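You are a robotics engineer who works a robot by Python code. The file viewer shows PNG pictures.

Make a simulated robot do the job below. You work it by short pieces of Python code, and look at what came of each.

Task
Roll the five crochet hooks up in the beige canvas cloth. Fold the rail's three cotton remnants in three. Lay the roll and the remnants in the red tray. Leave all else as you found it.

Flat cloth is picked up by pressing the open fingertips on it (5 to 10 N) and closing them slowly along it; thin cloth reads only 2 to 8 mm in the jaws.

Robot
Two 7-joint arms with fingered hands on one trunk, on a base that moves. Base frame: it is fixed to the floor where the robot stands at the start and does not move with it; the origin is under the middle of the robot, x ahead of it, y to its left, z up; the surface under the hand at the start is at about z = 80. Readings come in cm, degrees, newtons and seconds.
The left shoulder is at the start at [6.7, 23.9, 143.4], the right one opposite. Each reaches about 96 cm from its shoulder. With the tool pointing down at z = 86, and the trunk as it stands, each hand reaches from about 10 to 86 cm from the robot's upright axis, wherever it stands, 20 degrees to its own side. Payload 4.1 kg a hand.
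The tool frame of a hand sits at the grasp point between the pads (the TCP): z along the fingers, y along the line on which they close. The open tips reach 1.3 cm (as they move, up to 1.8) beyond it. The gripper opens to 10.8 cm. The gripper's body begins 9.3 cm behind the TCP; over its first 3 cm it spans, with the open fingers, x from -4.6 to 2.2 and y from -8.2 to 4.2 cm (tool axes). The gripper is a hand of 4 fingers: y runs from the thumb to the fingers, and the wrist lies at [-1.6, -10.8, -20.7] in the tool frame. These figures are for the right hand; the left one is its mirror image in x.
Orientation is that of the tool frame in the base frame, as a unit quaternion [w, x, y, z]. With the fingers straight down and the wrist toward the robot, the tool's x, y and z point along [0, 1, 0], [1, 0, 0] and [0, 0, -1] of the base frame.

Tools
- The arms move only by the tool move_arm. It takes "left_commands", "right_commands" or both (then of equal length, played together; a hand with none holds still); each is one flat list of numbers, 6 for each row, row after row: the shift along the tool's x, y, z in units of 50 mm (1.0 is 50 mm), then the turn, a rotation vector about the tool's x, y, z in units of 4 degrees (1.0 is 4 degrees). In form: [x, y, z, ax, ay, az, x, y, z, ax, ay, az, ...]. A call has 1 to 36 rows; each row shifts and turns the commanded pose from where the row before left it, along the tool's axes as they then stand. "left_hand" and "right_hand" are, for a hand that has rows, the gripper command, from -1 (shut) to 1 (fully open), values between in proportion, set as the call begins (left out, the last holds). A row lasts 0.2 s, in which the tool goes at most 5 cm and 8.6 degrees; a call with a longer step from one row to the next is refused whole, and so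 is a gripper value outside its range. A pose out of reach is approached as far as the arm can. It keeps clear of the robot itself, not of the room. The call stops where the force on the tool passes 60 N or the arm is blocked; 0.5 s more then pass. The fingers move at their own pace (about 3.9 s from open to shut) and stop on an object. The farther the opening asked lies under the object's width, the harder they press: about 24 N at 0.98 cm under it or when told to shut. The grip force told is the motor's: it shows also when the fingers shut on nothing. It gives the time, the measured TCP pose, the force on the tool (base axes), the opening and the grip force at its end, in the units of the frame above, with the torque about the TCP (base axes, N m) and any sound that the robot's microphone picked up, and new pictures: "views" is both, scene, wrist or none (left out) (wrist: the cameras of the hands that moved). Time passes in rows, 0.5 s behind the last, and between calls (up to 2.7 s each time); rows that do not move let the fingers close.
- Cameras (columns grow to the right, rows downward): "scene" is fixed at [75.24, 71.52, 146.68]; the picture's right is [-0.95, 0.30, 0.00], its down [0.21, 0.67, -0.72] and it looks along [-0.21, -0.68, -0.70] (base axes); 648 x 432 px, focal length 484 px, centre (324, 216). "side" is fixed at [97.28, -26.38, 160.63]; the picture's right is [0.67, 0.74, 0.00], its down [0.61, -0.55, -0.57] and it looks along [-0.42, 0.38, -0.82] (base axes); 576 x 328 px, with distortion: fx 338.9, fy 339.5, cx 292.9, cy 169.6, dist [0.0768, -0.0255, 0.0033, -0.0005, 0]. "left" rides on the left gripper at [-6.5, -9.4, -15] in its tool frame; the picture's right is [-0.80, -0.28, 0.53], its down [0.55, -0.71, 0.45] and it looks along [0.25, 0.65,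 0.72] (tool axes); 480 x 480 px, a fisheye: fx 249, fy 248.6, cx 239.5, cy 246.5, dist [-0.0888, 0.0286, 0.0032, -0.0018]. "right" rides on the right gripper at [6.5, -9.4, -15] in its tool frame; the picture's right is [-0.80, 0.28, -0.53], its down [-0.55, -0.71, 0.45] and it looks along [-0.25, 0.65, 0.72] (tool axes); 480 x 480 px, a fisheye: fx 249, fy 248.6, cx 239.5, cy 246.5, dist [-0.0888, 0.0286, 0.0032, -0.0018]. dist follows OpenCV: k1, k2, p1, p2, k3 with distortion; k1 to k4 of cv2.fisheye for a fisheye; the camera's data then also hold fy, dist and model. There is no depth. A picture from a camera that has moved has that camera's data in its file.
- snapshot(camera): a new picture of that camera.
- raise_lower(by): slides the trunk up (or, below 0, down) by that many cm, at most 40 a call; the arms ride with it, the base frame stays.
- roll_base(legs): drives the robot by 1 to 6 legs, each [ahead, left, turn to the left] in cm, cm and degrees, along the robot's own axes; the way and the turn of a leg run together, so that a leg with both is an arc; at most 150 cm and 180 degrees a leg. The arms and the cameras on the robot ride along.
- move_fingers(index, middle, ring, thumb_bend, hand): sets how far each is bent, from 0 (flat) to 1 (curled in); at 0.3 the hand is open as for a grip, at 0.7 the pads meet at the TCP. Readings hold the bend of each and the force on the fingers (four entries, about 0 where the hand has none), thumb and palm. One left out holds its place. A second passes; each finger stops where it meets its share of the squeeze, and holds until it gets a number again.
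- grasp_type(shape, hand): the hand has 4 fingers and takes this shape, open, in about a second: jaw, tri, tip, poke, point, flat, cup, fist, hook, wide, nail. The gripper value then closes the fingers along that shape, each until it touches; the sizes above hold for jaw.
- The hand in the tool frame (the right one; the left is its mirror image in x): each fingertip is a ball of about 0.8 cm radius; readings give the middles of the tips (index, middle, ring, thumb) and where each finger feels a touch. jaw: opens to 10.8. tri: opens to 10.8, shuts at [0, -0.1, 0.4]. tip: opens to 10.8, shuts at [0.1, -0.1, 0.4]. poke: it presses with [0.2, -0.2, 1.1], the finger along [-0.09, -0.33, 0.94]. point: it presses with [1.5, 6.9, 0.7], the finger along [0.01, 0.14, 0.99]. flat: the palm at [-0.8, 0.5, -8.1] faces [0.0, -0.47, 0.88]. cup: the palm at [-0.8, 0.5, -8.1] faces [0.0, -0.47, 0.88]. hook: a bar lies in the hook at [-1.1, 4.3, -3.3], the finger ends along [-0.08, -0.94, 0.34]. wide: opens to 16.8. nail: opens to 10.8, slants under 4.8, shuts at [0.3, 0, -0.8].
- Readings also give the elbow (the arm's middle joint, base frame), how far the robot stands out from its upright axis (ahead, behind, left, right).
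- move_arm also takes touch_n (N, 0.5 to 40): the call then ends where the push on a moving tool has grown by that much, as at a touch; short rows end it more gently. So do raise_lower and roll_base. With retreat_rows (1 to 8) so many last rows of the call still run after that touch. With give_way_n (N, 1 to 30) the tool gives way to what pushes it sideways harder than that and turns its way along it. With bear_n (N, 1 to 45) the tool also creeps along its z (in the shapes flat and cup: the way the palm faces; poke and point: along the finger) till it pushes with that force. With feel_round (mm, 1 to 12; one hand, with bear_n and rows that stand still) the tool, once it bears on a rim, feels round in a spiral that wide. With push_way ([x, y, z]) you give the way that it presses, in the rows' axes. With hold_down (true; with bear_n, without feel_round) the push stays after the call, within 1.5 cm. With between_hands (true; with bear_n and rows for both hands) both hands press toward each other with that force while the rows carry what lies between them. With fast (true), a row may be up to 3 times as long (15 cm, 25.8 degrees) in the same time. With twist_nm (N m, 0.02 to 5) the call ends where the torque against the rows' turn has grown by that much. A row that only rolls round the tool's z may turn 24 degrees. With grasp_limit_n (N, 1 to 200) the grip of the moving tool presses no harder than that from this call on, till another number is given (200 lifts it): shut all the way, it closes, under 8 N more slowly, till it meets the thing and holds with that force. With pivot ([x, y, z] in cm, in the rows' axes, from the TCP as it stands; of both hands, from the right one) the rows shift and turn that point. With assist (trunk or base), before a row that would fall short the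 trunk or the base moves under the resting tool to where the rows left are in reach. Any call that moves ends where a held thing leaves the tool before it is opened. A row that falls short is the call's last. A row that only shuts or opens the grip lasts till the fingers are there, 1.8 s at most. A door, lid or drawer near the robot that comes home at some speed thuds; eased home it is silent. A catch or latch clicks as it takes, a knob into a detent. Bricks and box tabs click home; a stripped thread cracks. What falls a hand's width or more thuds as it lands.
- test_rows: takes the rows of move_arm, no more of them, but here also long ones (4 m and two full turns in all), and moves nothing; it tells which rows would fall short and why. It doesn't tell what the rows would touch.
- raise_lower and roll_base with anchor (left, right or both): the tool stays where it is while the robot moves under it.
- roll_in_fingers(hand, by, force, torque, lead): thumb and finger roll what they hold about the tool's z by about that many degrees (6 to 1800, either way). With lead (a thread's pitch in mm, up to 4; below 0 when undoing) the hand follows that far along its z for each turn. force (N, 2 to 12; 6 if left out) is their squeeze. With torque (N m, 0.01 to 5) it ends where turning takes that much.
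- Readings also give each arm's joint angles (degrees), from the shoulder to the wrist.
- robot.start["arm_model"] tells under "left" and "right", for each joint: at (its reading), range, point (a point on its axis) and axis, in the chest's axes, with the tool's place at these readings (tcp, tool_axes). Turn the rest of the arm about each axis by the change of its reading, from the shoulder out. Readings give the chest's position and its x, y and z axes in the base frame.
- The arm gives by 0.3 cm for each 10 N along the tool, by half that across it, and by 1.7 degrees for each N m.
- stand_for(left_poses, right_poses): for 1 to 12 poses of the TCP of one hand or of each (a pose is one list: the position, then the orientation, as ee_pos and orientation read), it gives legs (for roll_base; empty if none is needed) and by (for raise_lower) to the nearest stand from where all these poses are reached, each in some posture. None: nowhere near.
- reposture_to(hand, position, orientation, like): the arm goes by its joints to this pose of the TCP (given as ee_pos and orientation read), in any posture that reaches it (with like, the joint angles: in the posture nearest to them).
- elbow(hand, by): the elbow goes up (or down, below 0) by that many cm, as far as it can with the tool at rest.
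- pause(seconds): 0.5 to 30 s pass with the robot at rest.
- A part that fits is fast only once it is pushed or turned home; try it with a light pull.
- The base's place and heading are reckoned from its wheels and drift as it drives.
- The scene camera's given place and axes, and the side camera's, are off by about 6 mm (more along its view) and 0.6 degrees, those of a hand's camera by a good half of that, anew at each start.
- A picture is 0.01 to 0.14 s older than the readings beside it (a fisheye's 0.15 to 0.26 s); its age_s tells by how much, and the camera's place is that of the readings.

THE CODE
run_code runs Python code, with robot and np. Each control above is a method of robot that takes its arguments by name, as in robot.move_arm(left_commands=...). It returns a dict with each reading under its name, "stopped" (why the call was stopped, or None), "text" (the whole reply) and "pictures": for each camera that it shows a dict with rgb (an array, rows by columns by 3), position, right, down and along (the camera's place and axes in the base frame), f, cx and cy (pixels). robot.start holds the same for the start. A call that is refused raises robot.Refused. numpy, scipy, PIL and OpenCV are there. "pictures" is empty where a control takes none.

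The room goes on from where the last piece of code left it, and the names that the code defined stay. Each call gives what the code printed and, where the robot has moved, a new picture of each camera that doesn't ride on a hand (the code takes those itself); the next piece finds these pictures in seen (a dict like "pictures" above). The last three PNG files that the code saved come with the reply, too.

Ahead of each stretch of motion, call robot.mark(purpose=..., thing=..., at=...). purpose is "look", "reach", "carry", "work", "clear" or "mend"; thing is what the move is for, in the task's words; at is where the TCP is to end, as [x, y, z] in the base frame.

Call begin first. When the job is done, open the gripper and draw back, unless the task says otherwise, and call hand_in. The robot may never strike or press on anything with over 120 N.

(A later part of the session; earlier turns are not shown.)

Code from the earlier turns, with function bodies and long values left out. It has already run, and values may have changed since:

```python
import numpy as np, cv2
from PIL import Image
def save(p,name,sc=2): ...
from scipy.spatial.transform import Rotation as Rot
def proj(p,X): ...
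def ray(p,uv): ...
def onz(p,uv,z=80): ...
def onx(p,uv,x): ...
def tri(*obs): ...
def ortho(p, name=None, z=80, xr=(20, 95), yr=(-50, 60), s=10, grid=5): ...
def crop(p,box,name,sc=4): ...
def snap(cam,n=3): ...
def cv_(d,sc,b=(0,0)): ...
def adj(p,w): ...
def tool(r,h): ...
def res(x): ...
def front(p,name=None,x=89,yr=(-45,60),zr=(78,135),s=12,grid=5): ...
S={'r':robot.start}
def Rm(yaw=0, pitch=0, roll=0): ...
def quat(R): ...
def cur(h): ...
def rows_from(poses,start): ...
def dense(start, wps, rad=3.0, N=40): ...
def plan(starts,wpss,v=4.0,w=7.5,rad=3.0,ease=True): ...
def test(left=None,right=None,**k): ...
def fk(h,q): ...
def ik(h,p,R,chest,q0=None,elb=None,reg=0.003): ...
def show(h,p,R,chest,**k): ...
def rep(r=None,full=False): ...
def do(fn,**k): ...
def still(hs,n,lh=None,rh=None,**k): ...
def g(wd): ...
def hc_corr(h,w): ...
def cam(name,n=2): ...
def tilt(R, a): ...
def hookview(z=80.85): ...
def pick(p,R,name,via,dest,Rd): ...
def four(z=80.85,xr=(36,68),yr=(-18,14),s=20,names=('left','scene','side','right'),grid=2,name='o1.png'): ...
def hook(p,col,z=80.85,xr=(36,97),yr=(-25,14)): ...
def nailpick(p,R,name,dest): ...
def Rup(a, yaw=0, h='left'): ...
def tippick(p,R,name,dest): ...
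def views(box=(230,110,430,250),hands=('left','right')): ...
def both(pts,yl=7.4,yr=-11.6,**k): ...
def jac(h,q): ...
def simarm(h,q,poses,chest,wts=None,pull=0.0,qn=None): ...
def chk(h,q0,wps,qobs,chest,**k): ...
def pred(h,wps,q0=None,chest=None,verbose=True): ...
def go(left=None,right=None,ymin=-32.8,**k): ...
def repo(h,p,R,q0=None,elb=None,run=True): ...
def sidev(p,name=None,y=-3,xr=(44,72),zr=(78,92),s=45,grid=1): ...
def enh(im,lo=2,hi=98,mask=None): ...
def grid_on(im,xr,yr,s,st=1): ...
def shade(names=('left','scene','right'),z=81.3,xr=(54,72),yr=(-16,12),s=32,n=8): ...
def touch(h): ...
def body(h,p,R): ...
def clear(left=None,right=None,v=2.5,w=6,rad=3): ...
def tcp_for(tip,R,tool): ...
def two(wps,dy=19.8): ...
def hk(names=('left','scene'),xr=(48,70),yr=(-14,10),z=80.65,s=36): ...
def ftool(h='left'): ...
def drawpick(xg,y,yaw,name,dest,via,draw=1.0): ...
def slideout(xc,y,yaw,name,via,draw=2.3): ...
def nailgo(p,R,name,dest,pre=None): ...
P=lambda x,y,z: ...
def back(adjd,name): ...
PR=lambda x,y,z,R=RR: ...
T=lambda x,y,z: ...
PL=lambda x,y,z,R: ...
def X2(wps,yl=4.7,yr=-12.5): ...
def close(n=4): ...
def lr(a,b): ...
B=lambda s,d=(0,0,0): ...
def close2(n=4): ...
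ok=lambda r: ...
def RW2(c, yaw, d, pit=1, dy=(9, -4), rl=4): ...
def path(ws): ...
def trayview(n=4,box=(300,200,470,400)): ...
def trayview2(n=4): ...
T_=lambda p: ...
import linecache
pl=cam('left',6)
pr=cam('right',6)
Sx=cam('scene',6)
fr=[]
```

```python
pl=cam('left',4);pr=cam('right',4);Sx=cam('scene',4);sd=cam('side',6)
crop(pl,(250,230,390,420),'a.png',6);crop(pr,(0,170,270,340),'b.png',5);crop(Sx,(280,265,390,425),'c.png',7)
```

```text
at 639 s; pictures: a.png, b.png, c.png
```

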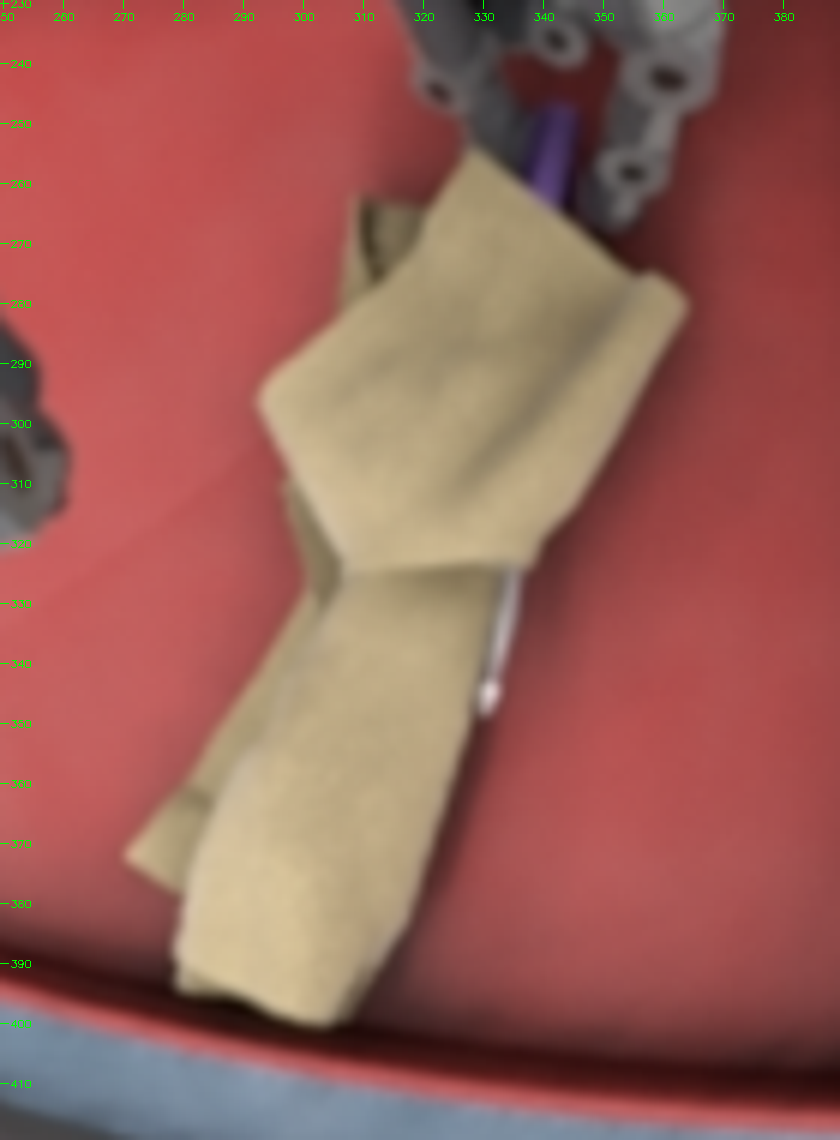

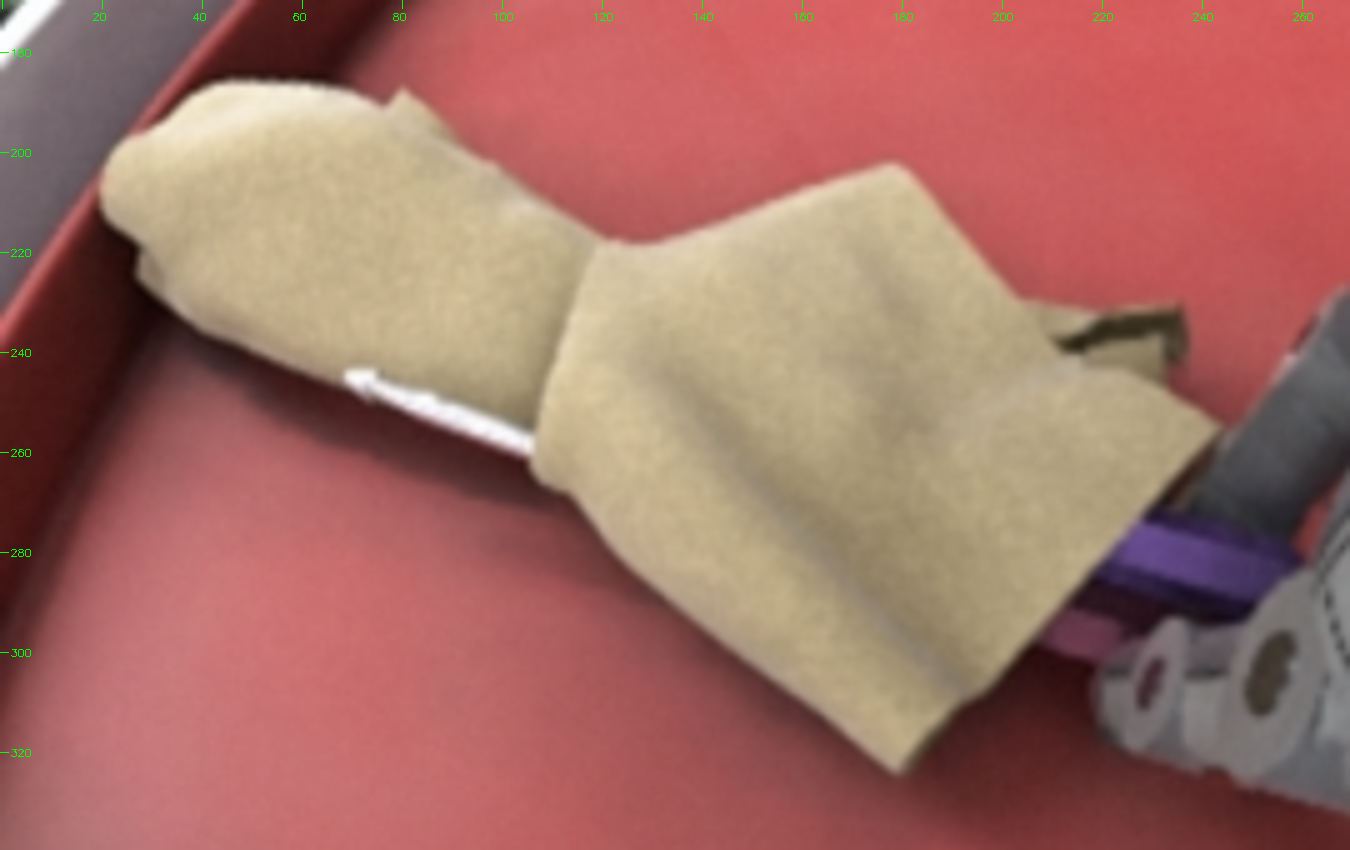

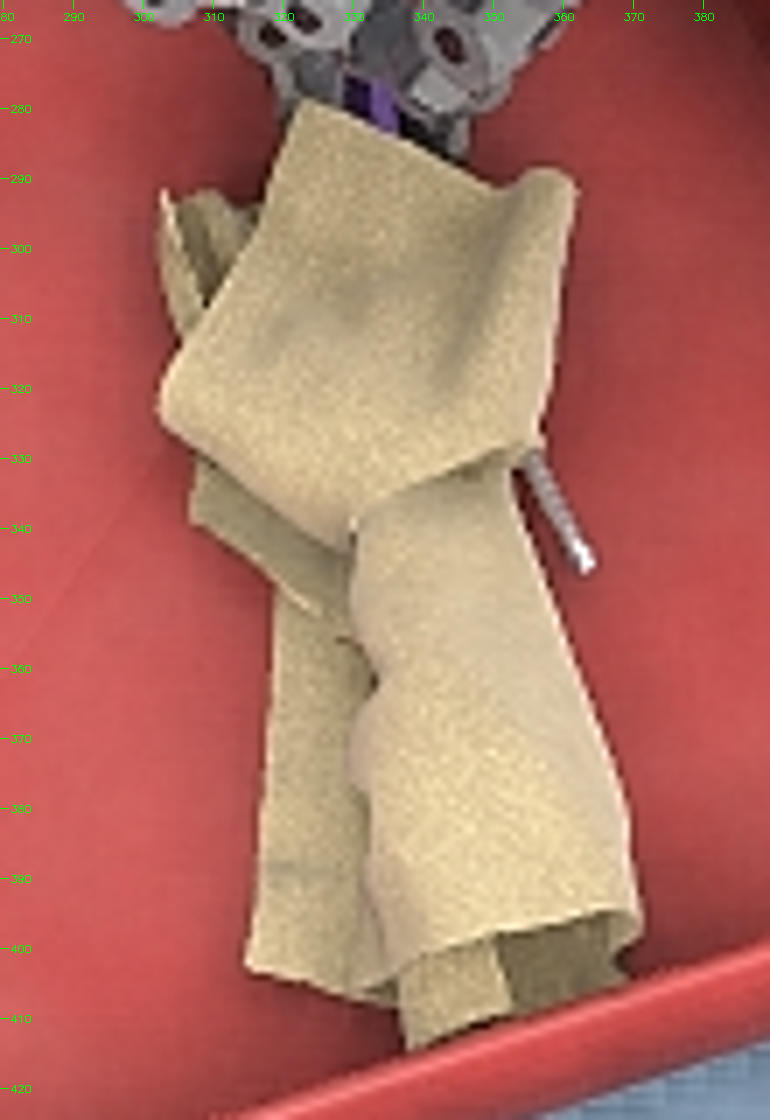

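```python
P={'pink tip':((330.5,348),(69,245),(363.5,346)),
'pink hole':((335,324),(105.5,258.5),(355,329)),
'top corner':((328,254),(244,256),(322.5,279)),
'fold far':((292.5,296),(178,202.5),(302.5,322)),
'near pt':((364,280),(179,324),(362,291)),
'far-left corner':((270,372),(80,187.5),(314.7,402.3)),
'far right':((309,262.5),(235.5,230.5),(303,291.5))}
for k,(a,b,c) in P.items(): print(k,tri((pl,a),(pr,b),(Sx,c)))
print('purple end',tri((pl,(343,247)),(pr,(257,283))))
touch('right')
print(S['r']['text'])
```

```text
pink tip (array([58.72, 38.06, 83.97]), [0.05, 0.03, 0.08])
pink hole (array([58.73, 34.74, 83.42]), [0.09, 0.04, 0.05])
top corner (array([60.68, 24.84, 84.2 ]), [0.12, 0.04, 0.08])
fold far (array([65.87, 30.83, 83.1 ]), [0.05, 0.11, 0.16])
near pt (array([55.2 , 28.53, 83.36]), [0.08, 0.05, 0.03])
far-left corner (array([67.62, 42.71, 81.54]), [0.12, 0.04, 0.16])
far right (array([64.1 , 25.4 , 82.92]), [0.01, 0.0, 0.0])
purple end (array([58.44, 23.92, 84.47]), [0.04, 0.04])
right touch [('idx', [59.28, 24.71, 81.42]), ('thumb', [58.08, 25.16, 81.32])] [9.3, 0.0, 0.0, 0.0, 8.3, 0.0]
clock: 622.5
left_ee_pos: [62.48, 35.93, 100.01]
left_orientation: [0.001, 0.955, 0.297, 0.0]
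left_wrist_force: [-0.1, 1.8, -0.9]
left_mean force: [-0.06, 1.39, -1.55]
left_ft_torque: [-0.37, 0.02, -0.13]
left_grip_width: 0.0
left_grip_force: 15.0
left_shape: tip
left_bend: [0.69, 1.0, 1.0, 0.7]
left_finger forces: [0.0, 0.1, 0.0, 0.0, 0.0, 0.0]
left_fingertips: [[-0.2, 0.43, 0.44], [0.92, -0.22, -6.27], [2.78, -0.46, -7.11], [-0.04, -0.66, 0.41]]
left_joint angles: [19.3, 23.2, 9.2, 95.5, 52.0, -93.4, -48.0]
left_elbow: [25.1, 38.3, 111.5]
right_ee_pos: [58.83, 24.67, 81.94]
right_orientation: [-0.108, 0.776, 0.605, 0.138]
right_wrist_force: [1.4, 0.0, 5.6]
right_mean force: [-0.51, -1.31, 4.76]
right_ft_torque: [-0.29, 0.19, 0.23]
right_grip_width: 0.04
right_grip_force: 7.0
right_shape: tip
right_bend: [0.66, 0.97, 0.99, 0.68]
right_finger forces: [9.3, 0.0, 0.0, 0.0, 8.3, 0.0]
right_fingertips: [[0.06, 0.87, 0.49], [-1.06, -0.39, -5.71], [-2.78, -0.65, -6.63], [0.05, -1.51, 0.42]]
right_touch: [[-0.04, 0.43, 0.54], -, -, [0.06, -0.85, 0.68]]
right_joint angles: [55.9, -15.0, -117.2, 40.8, 20.9, -48.1, 142.8]
right_elbow: [35.3, -7.6, 119.9]
right joints allow a turn about the tool's z of: [0.0, -40.0]
trunk travel left (down, up): [-94.1, -0.1]
robot x, y, heading: [1.98, -0.21, -0.4]
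stands out: [67.0, 29.0, 51.0, 32.0]
chest position: [2.24, 0.2, 143.38]
chest axes: [[1.0, -0.0034, -0.0034], [0.0034, 1.0, -0.0021], [0.0034, 0.002, 1.0]]
stops so far: 2, the hardest at 81 N
at 639 s; pictures: none, as the robot has not moved
```

```python
a=ortho(pl,None,z=81,xr=(52,74),yr=(20,48),s=24,grid=2);b=ortho(Sx,None,z=81,xr=(52,74),yr=(20,48),s=24,grid=2);c=ortho(sd,None,z=81,xr=(52,74),yr=(20,48),s=24,grid=2)
Image.fromarray(np.vstack([np.hstack([a,b]),np.hstack([c,c*0])])).save('a.png')
ks=sorted([k for k in linecache.cache if k.startswith('code')],key=lambda s:int(''.join(ch for ch in s if ch.isdigit()) or 0))
print(ks[-14:])
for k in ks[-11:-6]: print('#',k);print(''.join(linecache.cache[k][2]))
```

```text
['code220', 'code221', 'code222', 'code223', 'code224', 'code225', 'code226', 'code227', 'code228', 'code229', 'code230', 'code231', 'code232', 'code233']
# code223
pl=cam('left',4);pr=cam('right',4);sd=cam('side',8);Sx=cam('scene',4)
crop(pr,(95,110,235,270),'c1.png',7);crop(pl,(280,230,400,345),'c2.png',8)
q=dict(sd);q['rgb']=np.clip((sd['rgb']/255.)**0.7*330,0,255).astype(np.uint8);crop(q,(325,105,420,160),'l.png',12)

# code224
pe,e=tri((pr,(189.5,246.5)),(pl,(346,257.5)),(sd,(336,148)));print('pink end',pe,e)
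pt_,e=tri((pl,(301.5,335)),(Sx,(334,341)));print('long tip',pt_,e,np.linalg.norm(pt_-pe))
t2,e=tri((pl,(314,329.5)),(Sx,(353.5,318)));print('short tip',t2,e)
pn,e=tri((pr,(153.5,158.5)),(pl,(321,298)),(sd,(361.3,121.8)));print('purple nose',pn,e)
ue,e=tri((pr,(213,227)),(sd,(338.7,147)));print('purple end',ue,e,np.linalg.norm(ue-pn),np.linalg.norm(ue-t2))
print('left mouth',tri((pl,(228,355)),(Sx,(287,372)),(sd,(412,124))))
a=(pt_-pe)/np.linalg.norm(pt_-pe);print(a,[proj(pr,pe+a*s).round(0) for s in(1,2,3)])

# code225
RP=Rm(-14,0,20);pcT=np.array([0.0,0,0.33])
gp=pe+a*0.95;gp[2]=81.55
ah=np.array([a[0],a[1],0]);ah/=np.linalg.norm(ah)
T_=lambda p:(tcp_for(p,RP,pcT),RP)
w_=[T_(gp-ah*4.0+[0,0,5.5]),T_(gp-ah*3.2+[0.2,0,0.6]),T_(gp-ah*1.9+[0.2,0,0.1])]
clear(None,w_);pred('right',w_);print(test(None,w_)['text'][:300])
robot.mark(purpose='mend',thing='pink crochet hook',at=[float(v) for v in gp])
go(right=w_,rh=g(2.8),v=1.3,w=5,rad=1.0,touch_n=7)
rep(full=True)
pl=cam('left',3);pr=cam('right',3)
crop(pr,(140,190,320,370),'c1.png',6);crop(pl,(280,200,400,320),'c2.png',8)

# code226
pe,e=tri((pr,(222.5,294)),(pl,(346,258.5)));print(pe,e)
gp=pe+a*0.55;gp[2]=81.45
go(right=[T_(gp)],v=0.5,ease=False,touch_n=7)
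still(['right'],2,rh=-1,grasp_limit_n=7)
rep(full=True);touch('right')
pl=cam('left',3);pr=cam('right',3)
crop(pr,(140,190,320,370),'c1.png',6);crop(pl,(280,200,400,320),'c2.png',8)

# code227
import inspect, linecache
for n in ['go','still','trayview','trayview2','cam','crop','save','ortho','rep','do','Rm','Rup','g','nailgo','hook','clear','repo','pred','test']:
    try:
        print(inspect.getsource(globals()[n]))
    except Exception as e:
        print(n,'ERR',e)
at 639 s; pictures: a.png
```

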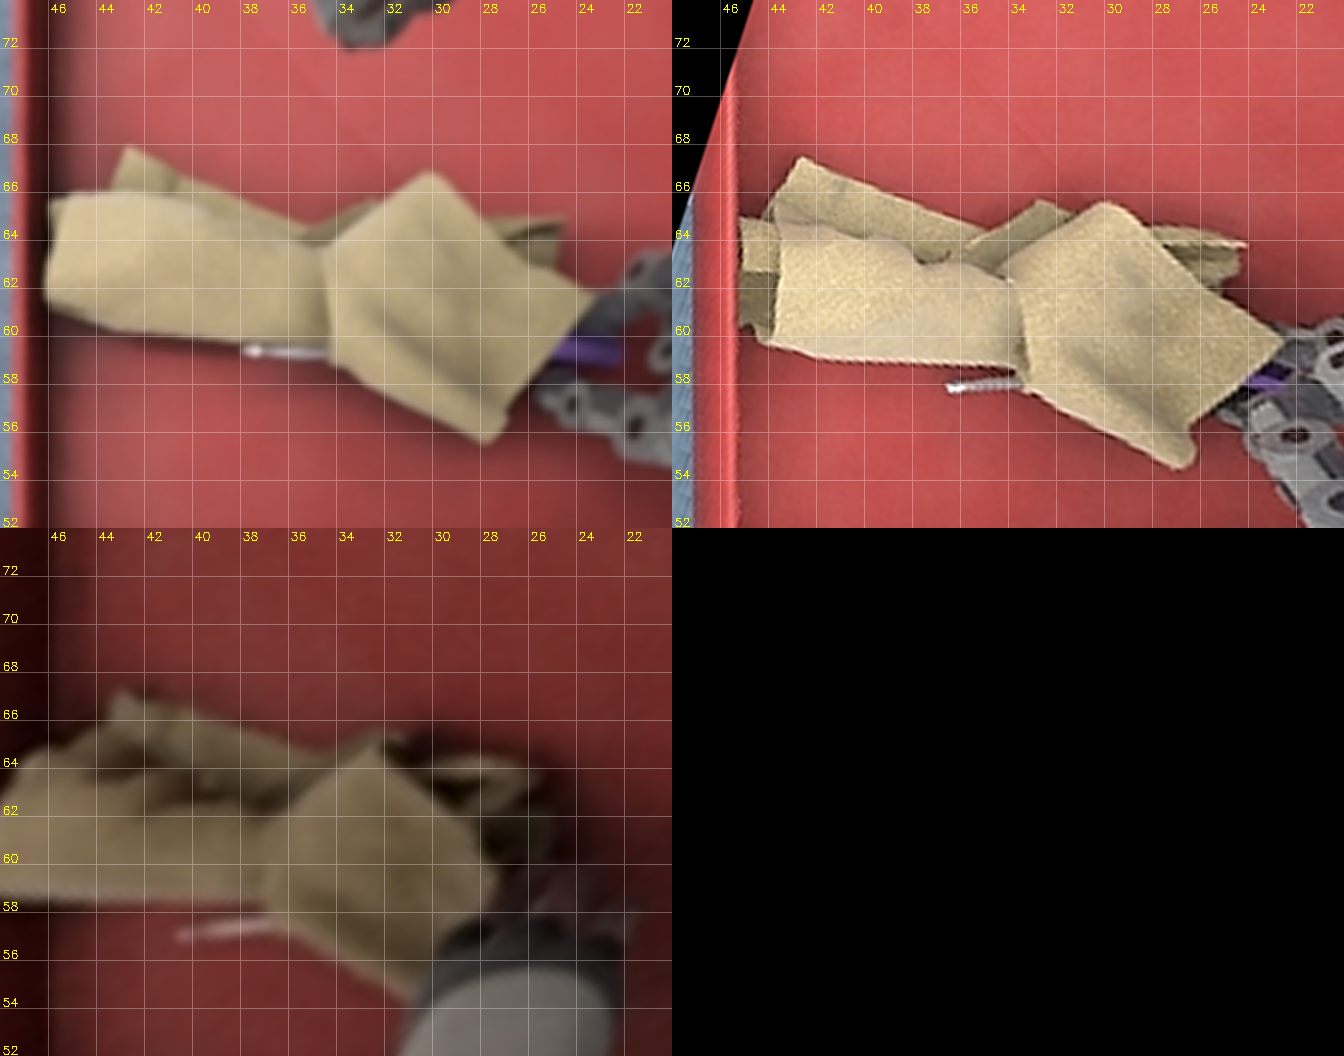

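```python
RPIN=Rot.from_euler('y',14,degrees=True)*Rm(-72,0,0)
pin=np.array([65.75,41.2,81.5])
TP=lambda p:(tcp_for(np.array(p,float),RPIN,np.array([-0.12,-0.11,0.42])),RPIN)
w_=[TP(pin+[1.0,0,6]),TP(pin+[0,0,0.35])]
print(test(w_,None)['text'][:300]);pred('left',w_);clear(w_,None)
robot.mark(purpose='mend',thing='beige canvas cloth',at=[float(v) for v in pin])
go(left=w_,v=2.2,w=5,rad=2,touch_n=8)
rep(full=True)
pl,pr,sd,Sx=trayview(2,(270,265,400,425))
```

```text
left hand would fall short: row 4, 5 (row 4: the arm is stretched; short by 4.5 cm and 3.0 degrees; the last pose is in reach with the trunk moved by -10.0 cm; with assist the robot looks for a place from which the rows are in reach)
left fingertips at the last pose, as now bent (base frame): [[65.8
left q [ 46.  30. -31.  22.  86. -78. -89.] elbow [ 39.7  37.7 123.3] elbow y range 32.0 39.7 zmin 112.1 wrist y 46.7 51.0 zmin 105.1
clear [11.6 12.5 12.7 13.1 13.6 14.  13.6 13.1 13. ]
NOT RUN: left hand would fall short: row 7, 8, 9, 10 (row 7: the arm is stretched; short by 1.8 cm and 2.0 degrees; the last pose is in reach with the trunk moved by -10.0 cm; with assist the robot looks for a place from which the rows are in reach)
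left fingertips at the last pose, as now bent (base frame): [[65.8, 40.6, 81.7], [68.1, 41.8, 87.6], [69.8, 42.7, 88.0], [65.6, 41.9, 82.1]]
Traceback (most recent call last):
  File "code234", line 7, in <module>
    go(left=w_,v=2.2,w=5,rad=2,touch_n=8)
    ~~^^^^^^^^^^^^^^^^^^^^^^^^^^^^^^^^^^^
  File "code51", line 12, in go
    return _go(left=left,right=right,**k)
  File "code11", line 27, in go
    if 'every row is in reach' not in t['text']: print('NOT RUN:',t['text']);raise RuntimeError('reach')
                                                                             ^^^^^^^^^^^^^^^^^^^^^^^^^^^
RuntimeError: reach
at 642 s; pictures: scene, side
```

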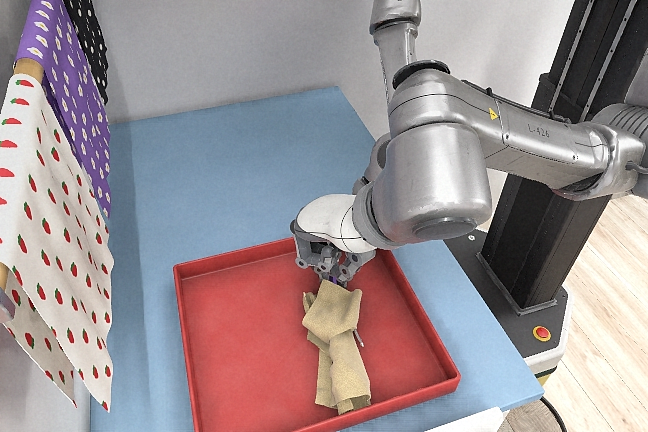

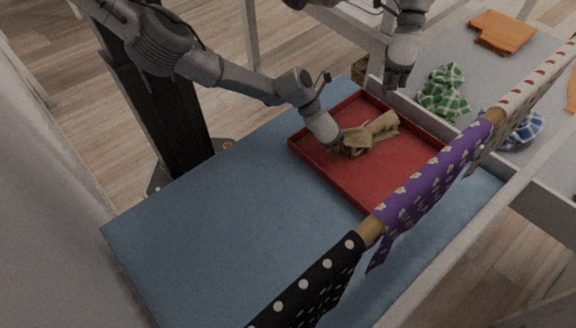

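```python
for ln,yw in[(6,-60),(3,-65),(0,-65),(0,-55),(0,-72),(-4,-72),(5,-45)]:
    RPIN=Rot.from_euler('y',ln,degrees=True)*Rm(yw,0,0)
    w_=[TP(pin+[1.0,0,6]),TP(pin+[0,0,-0.8])]
    print(ln,yw,test(w_,None)['text'][:160].replace('\n',' '))
```

```text
6 -60 left hand would fall short: row 5 (row 5: the arm is stretched; short by 0.9 cm and 0.0 degrees; the last pose is in reach with the trunk moved by -15.0 cm; wit
3 -65 left hand would fall short: row 5 (row 5: the arm is stretched; short by 0.9 cm and 0.0 degrees; the last pose is in reach with the trunk moved by -15.0 cm; wit
0 -65 every row is in reach left fingertips at the last pose, as now bent (base frame): [[65.9, 40.7, 80.6], [66.5, 41.9, 86.8], [68.0, 43.0, 87.6], [65.5, 41.9, 80.9
0 -55 every row is in reach left fingertips at the last pose, as now bent (base frame): [[66.0, 40.7, 80.6], [66.4, 42.0, 86.8], [67.7, 43.3, 87.6], [65.4, 41.8, 80.9
0 -72 left hand would fall short: row 5 (row 5: the arm is stretched; short by 1.7 cm and 0.0 degrees; the last pose is in reach with the trunk moved by -15.0 cm; wit
-4 -72 every row is in reach left fingertips at the last pose, as now bent (base frame): [[65.9, 40.6, 80.6], [66.2, 41.8, 86.9], [67.7, 42.7, 87.8], [65.5, 41.9, 80.9
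5 -45 every row is in reach left fingertips at the last pose, as now bent (base frame): [[66.1, 40.8, 80.6], [66.8, 42.2, 86.8], [67.9, 43.6, 87.5], [65.3, 41.7, 81.0
at 645 s; pictures: scene, side
```

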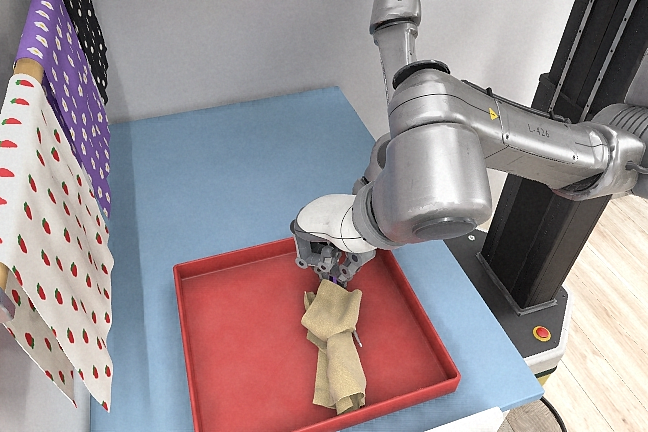

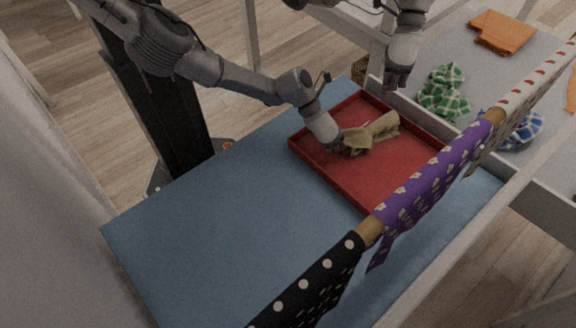

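```python
RPIN=Rm(-58,0,0);pin=np.array([66.0,41.1,81.5])
w_=[TP(pin+[1.0,-0.3,6]),TP(pin+[0,0,0.7])]
robot.mark(purpose='mend',thing='beige canvas cloth',at=[float(v) for v in pin])
go(left=w_,v=2.2,w=5,rad=2,touch_n=8)
rep(full=True)
pl,pr,sd,Sx=trayview(2,(270,265,400,425))
```

```text
> right_touch: [[0.04, 0.49, 0.57], -, -, [0.15, -0.8, 0.53]]
t 653.6 stopped: None | base [1.98, -0.21, -0.4] chest [2.27, 0.19, 143.44] out [70.0, 29.0, 58.0, 32.0]
  left [66.2  41.12 82.57] F [0.3, 0.1, 0.2] w 0.0 gf 14.9 ff [0.1, 0.1, 0.0, 0.1, 0.1, 0.0] elb [32.2, 37.9, 115.8] q [30.9, 24.8, 5.6, 45.6, 57.7, -70.5, -79.7]
     tips [[66.27, 40.52, 82.15], [66.77, 41.96, 88.33], [68.1, 43.17, 89.05], [65.69, 41.68, 82.27]] tool [[-0.26, 0.55, 0.42], [0.91, -0.41, -5.76], [2.68, -0.71, -6.49], [-0.13, -0.75, 0.3]] [0.7, 0.97, 0.98, 0.71]
  right [58.84 24.63 81.97] F [1.2, -0.9, 6.0] w 0.02 gf 6.9 ff [9.4, 0.0, 0.0, 0.1, 9.0, 0.0] elb [35.3, -7.6, 119.9] q [55.8, -15.0, -117.3, 40.7, 20.9, -48.2, 142.9]
     tips [[59.74, 24.64, 81.53], [57.75, 21.73, 87.52], [57.09, 19.99, 87.74], [57.51, 25.14, 81.56]] tool [[0.06, 0.87, 0.49], [-0.97, -0.35, -6.27], [-2.63, -0.57, -7.11], [0.02, -1.41, 0.45]] [0.66, 1.0, 1.0, 0.68]
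at 654 s; pictures: scene, side, l.png, c2.png, c1.png
```

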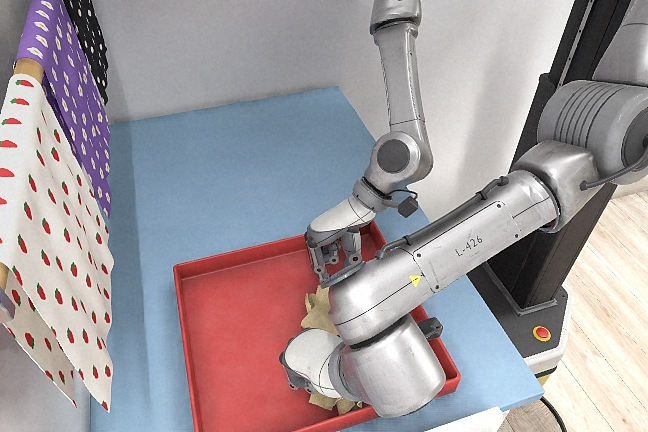

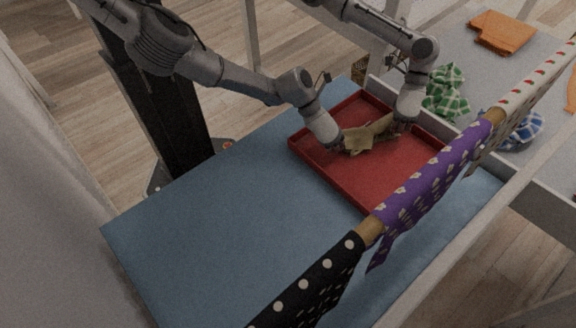

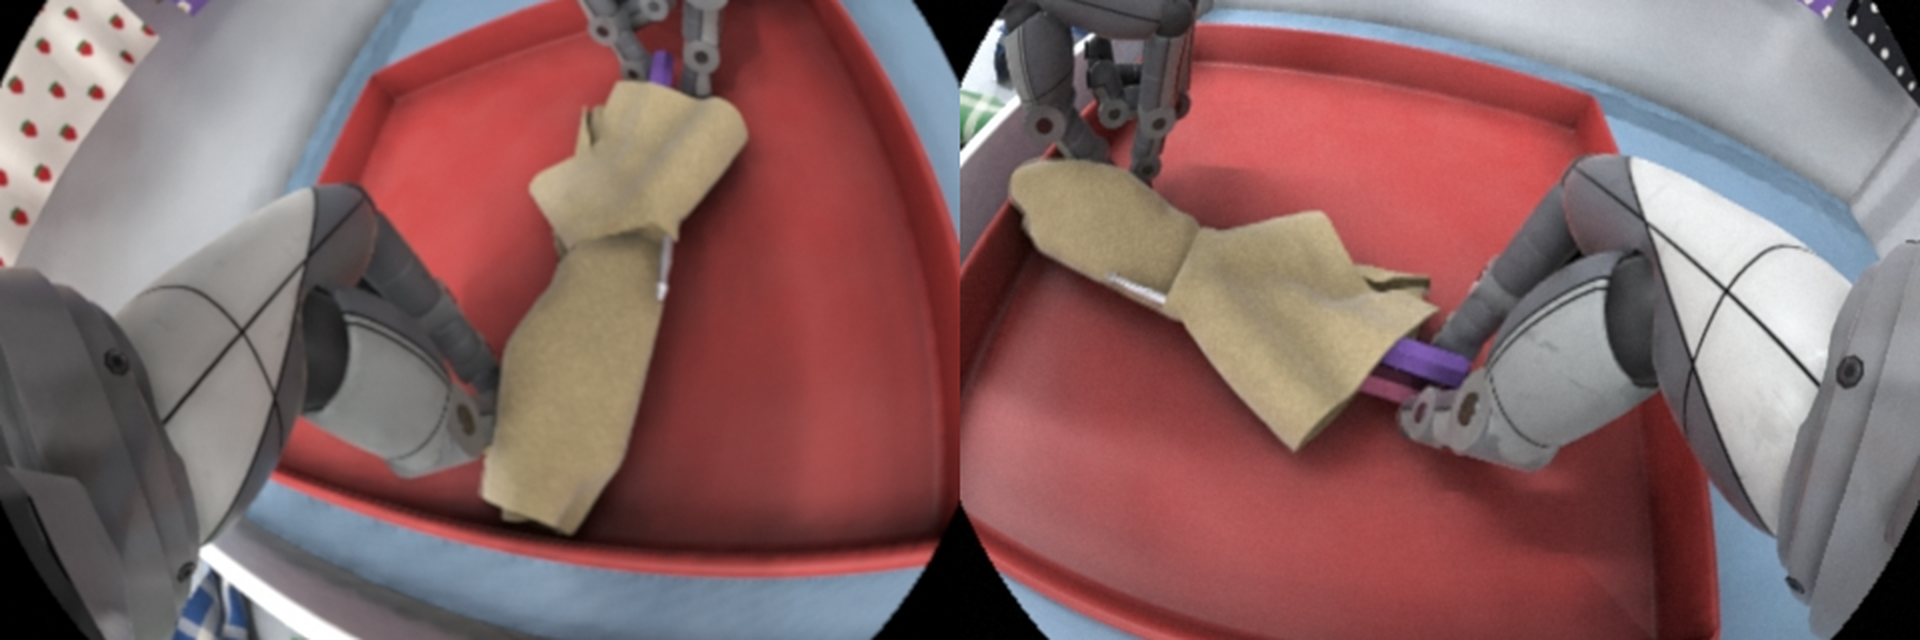

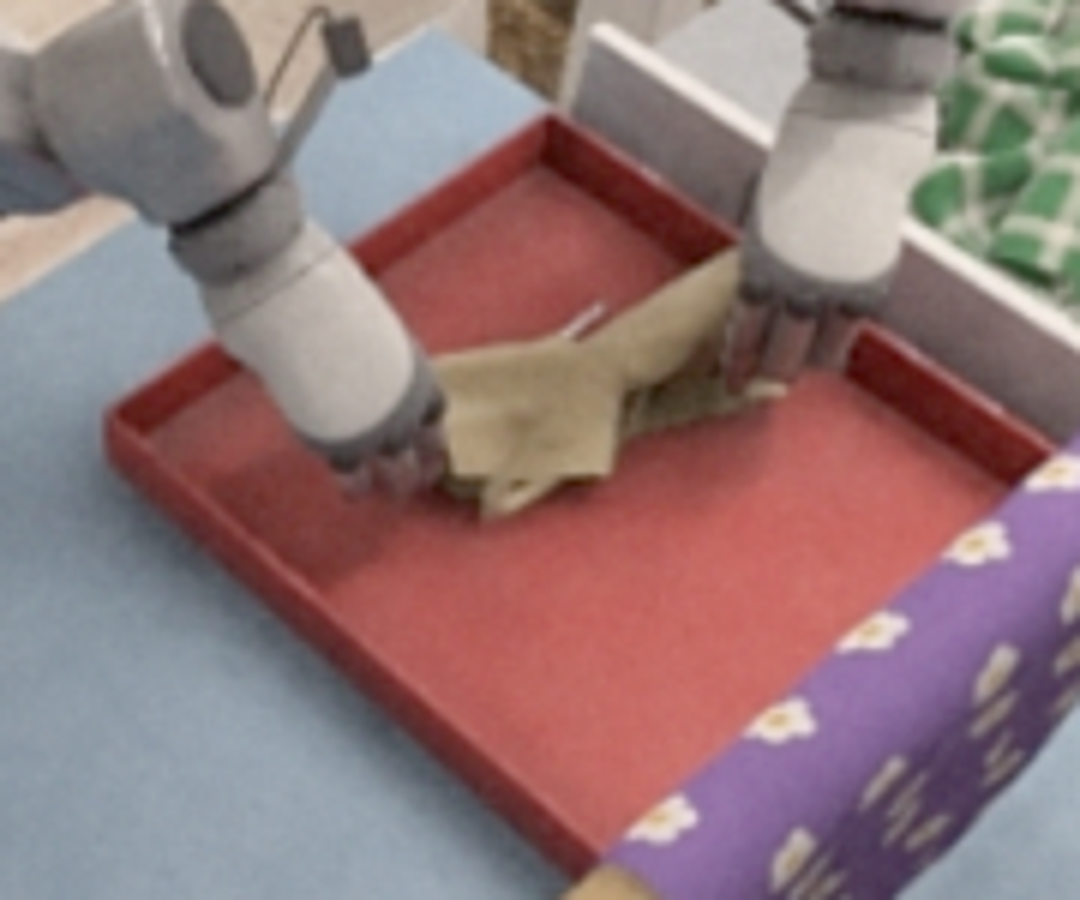

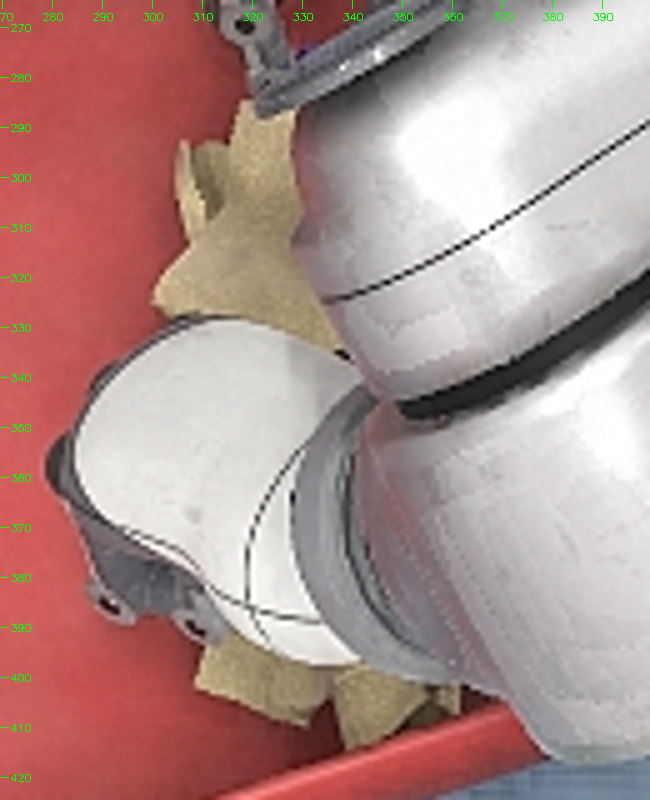

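```python
print(cur('left')[0],cur('right')[0])
robot.mark(purpose='mend',thing='beige canvas cloth',at=[66.2,41.1,81.7])
still(['left'],3,bear_n=10,hold_down=True)
rep(full=True);touch('left');touch('right')
pl,pr,sd,Sx=trayview(1,(270,265,400,425))
```

```text
[66.2  41.12 82.57] [58.84 24.63 81.97]
   > right_touch: [[0.03, 0.35, 0.6], -, -, [0.15, -0.82, 0.62]]
t 655.6 stopped: None | base [1.98, -0.21, -0.4] chest [2.1, 0.1, 143.45] out [70.0, 29.0, 58.0, 32.0]
  left [66.26 41.11 81.86] F [0.1, -0.6, 11.1] w 0.0 gf 15.0 ff [0.1, 0.1, 0.0, 0.0, 0.0, 0.1] elb [33.1, 37.7, 116.4] q [32.5, 24.8, 5.3, 41.3, 58.6, -68.9, -82.0]
     tips [[66.43, 40.54, 81.37], [66.89, 41.9, 88.16], [68.27, 43.11, 89.02], [65.88, 41.31, 81.48]] tool [[-0.16, 0.57, 0.49], [0.94, -0.33, -6.3], [2.76, -0.6, -7.16], [-0.21, -0.37, 0.38]] [0.67, 1.0, 1.0, 0.7]
  right [58.8  24.59 81.98] F [2.3, -0.1, 4.8] w 0.0 gf 6.7 ff [9.6, 0.0, 0.1, 0.0, 8.0, 0.0] elb [35.1, -7.5, 119.9] q [55.7, -15.3, -117.4, 40.1, 21.0, -47.9, 142.8]
     tips [[59.7, 24.6, 81.54], [57.71, 21.69, 87.53], [57.05, 19.96, 87.75], [57.48, 25.1, 81.57]] tool [[0.06, 0.87, 0.49], [-0.97, -0.35, -6.27], [-2.63, -0.57, -7.11], [0.02, -1.41, 0.45]] [0.66, 1.0, 1.0, 0.68]
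left touch [] [0.1, 0.1, 0.0, 0.0, 0.0, 0.1]
right touch [('idx', [59.2, 24.73, 81.43]), ('thumb', [58.09, 25.13, 81.45])] [9.6, 0.0, 0.1, 0.0, 8.0, 0.0]
at 656 s; pictures: scene, side, l.png, c2.png, c1.png
```

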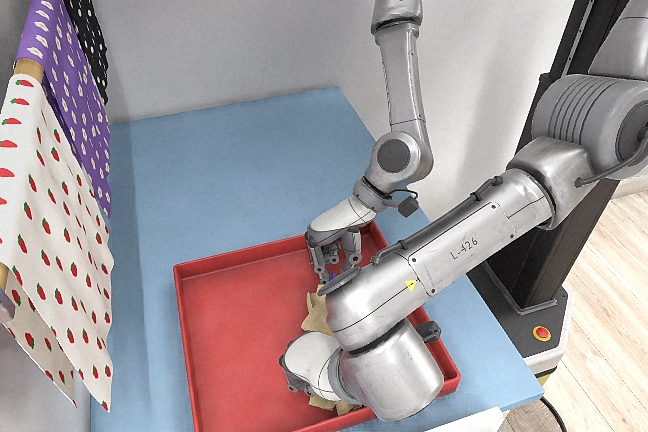

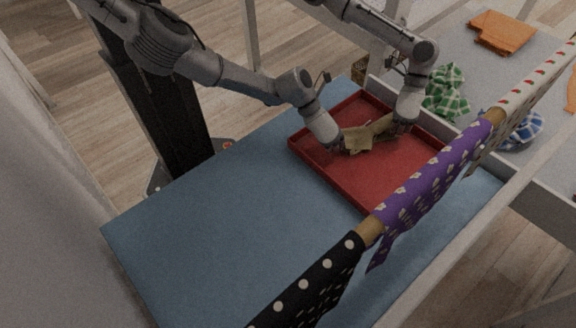

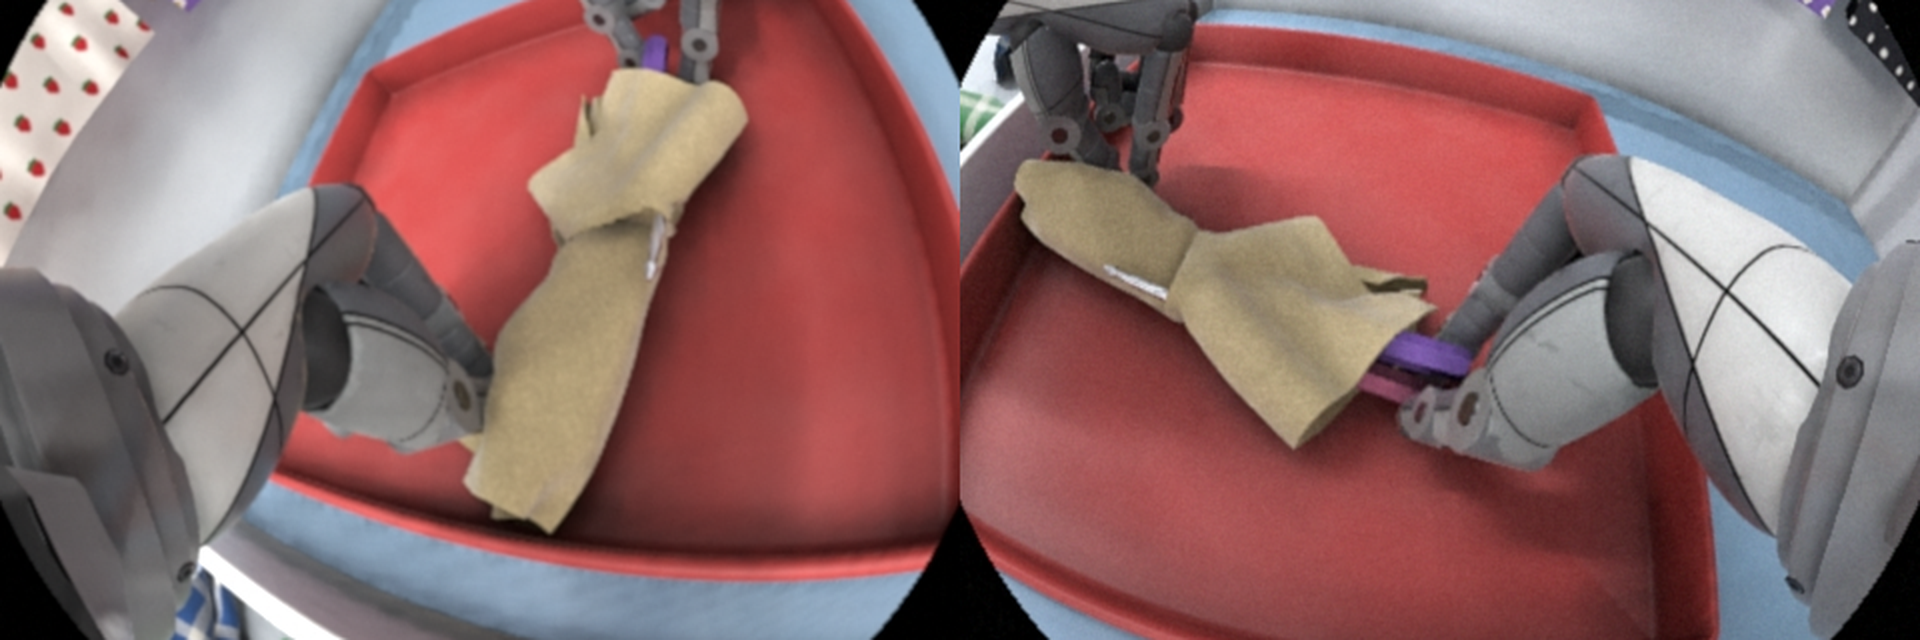

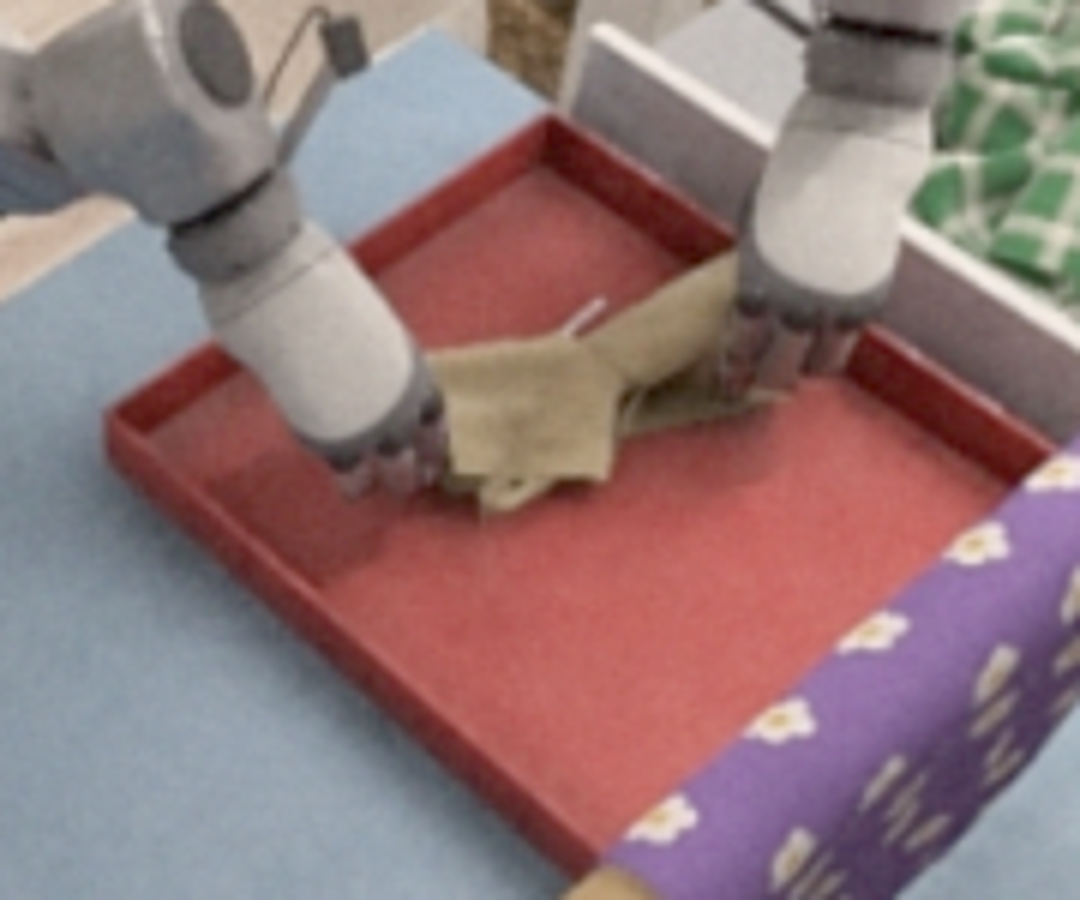

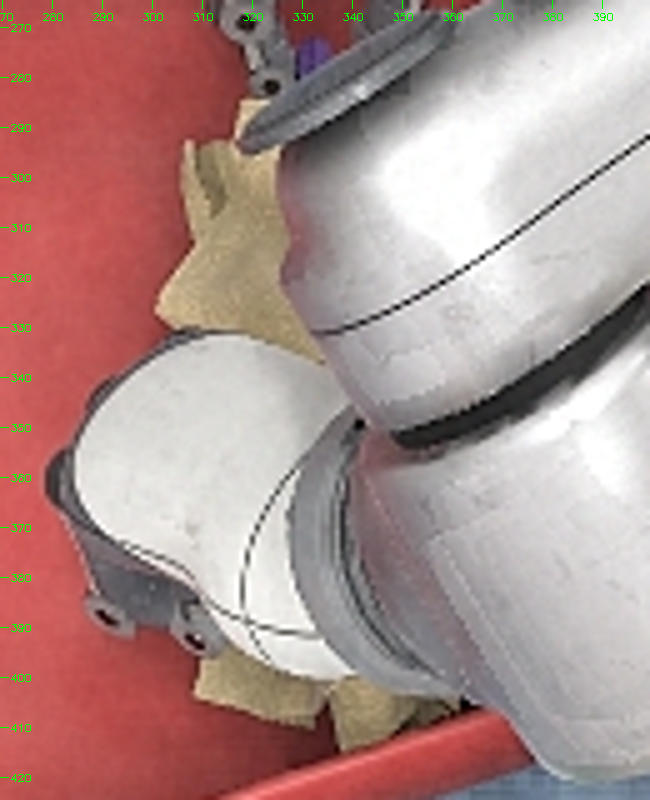

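```python
RP=cur('right')[1]
w_=[([58.7,22.3,82.7],RP),([58.2,18.0,85.2],RP)]
pred('right',w_)
robot.mark(purpose='mend',thing='pink crochet hook',at=[58.2,18.0,85.2])
go(right=w_,v=0.6,rad=1.5,ease=False,touch_n=12,grasp_limit_n=9,hold=2)
rep(full=True);touch('right');print(S['r']['right_mean force'])
pl,pr,sd,Sx=trayview2(1)
```

```text
right q [  60.    1. -114.   67.   15.  -58.  148.] elbow [ 41.2 -15.9 122.5] elbow y range -15.9 -8.3 zmin 120.2 wrist y 12.3 18.2 zmin 101.3
t 660.2 stopped: None | base [1.98, -0.21, -0.4] chest [2.19, 0.08, 143.33] out [70.0, 29.0, 58.0, 31.0]
  left [66.29 41.11 81.86] F [1.1, -0.6, 9.7] w 0.0 gf 14.9 ff [0.0, 0.0, 0.0, 0.1, 0.1, 0.0] elb [32.9, 37.7, 116.2] q [32.2, 24.8, 5.3, 42.2, 58.4, -69.2, -81.6]
     tips [[66.46, 40.54, 81.37], [66.92, 41.9, 88.16], [68.3, 43.11, 89.02], [65.91, 41.31, 81.48]] tool [[-0.16, 0.57, 0.49], [0.94, -0.33, -6.3], [2.76, -0.6, -7.16], [-0.21, -0.37, 0.38]] [0.67, 1.0, 1.0, 0.7]
  right [58.08 17.96 85.09] F [1.2, -2.1, -2.1] w 0.0 gf 3.3 ff [0.0, 0.0, 0.0, 0.2, 0.0, 0.0] elb [38.5, -17.8, 118.7] q [52.4, 1.4, -102.8, 66.4, 7.9, -60.8, 137.1]
     tips [[58.51, 18.17, 84.78], [57.03, 15.3, 90.14], [56.42, 13.48, 90.33], [57.31, 18.36, 84.81]] tool [[0.18, 0.37, 0.4], [-0.92, -0.37, -5.72], [-2.66, -0.52, -6.55], [0.09, -0.84, 0.33]] [0.7, 0.97, 0.99, 0.7]
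right touch [] [0.0, 0.0, 0.0, 0.2, 0.0, 0.0]
[1.09, -2.06, -1.76]
at 661 s; pictures: scene, side, l.png, c2.png, c1.png
```

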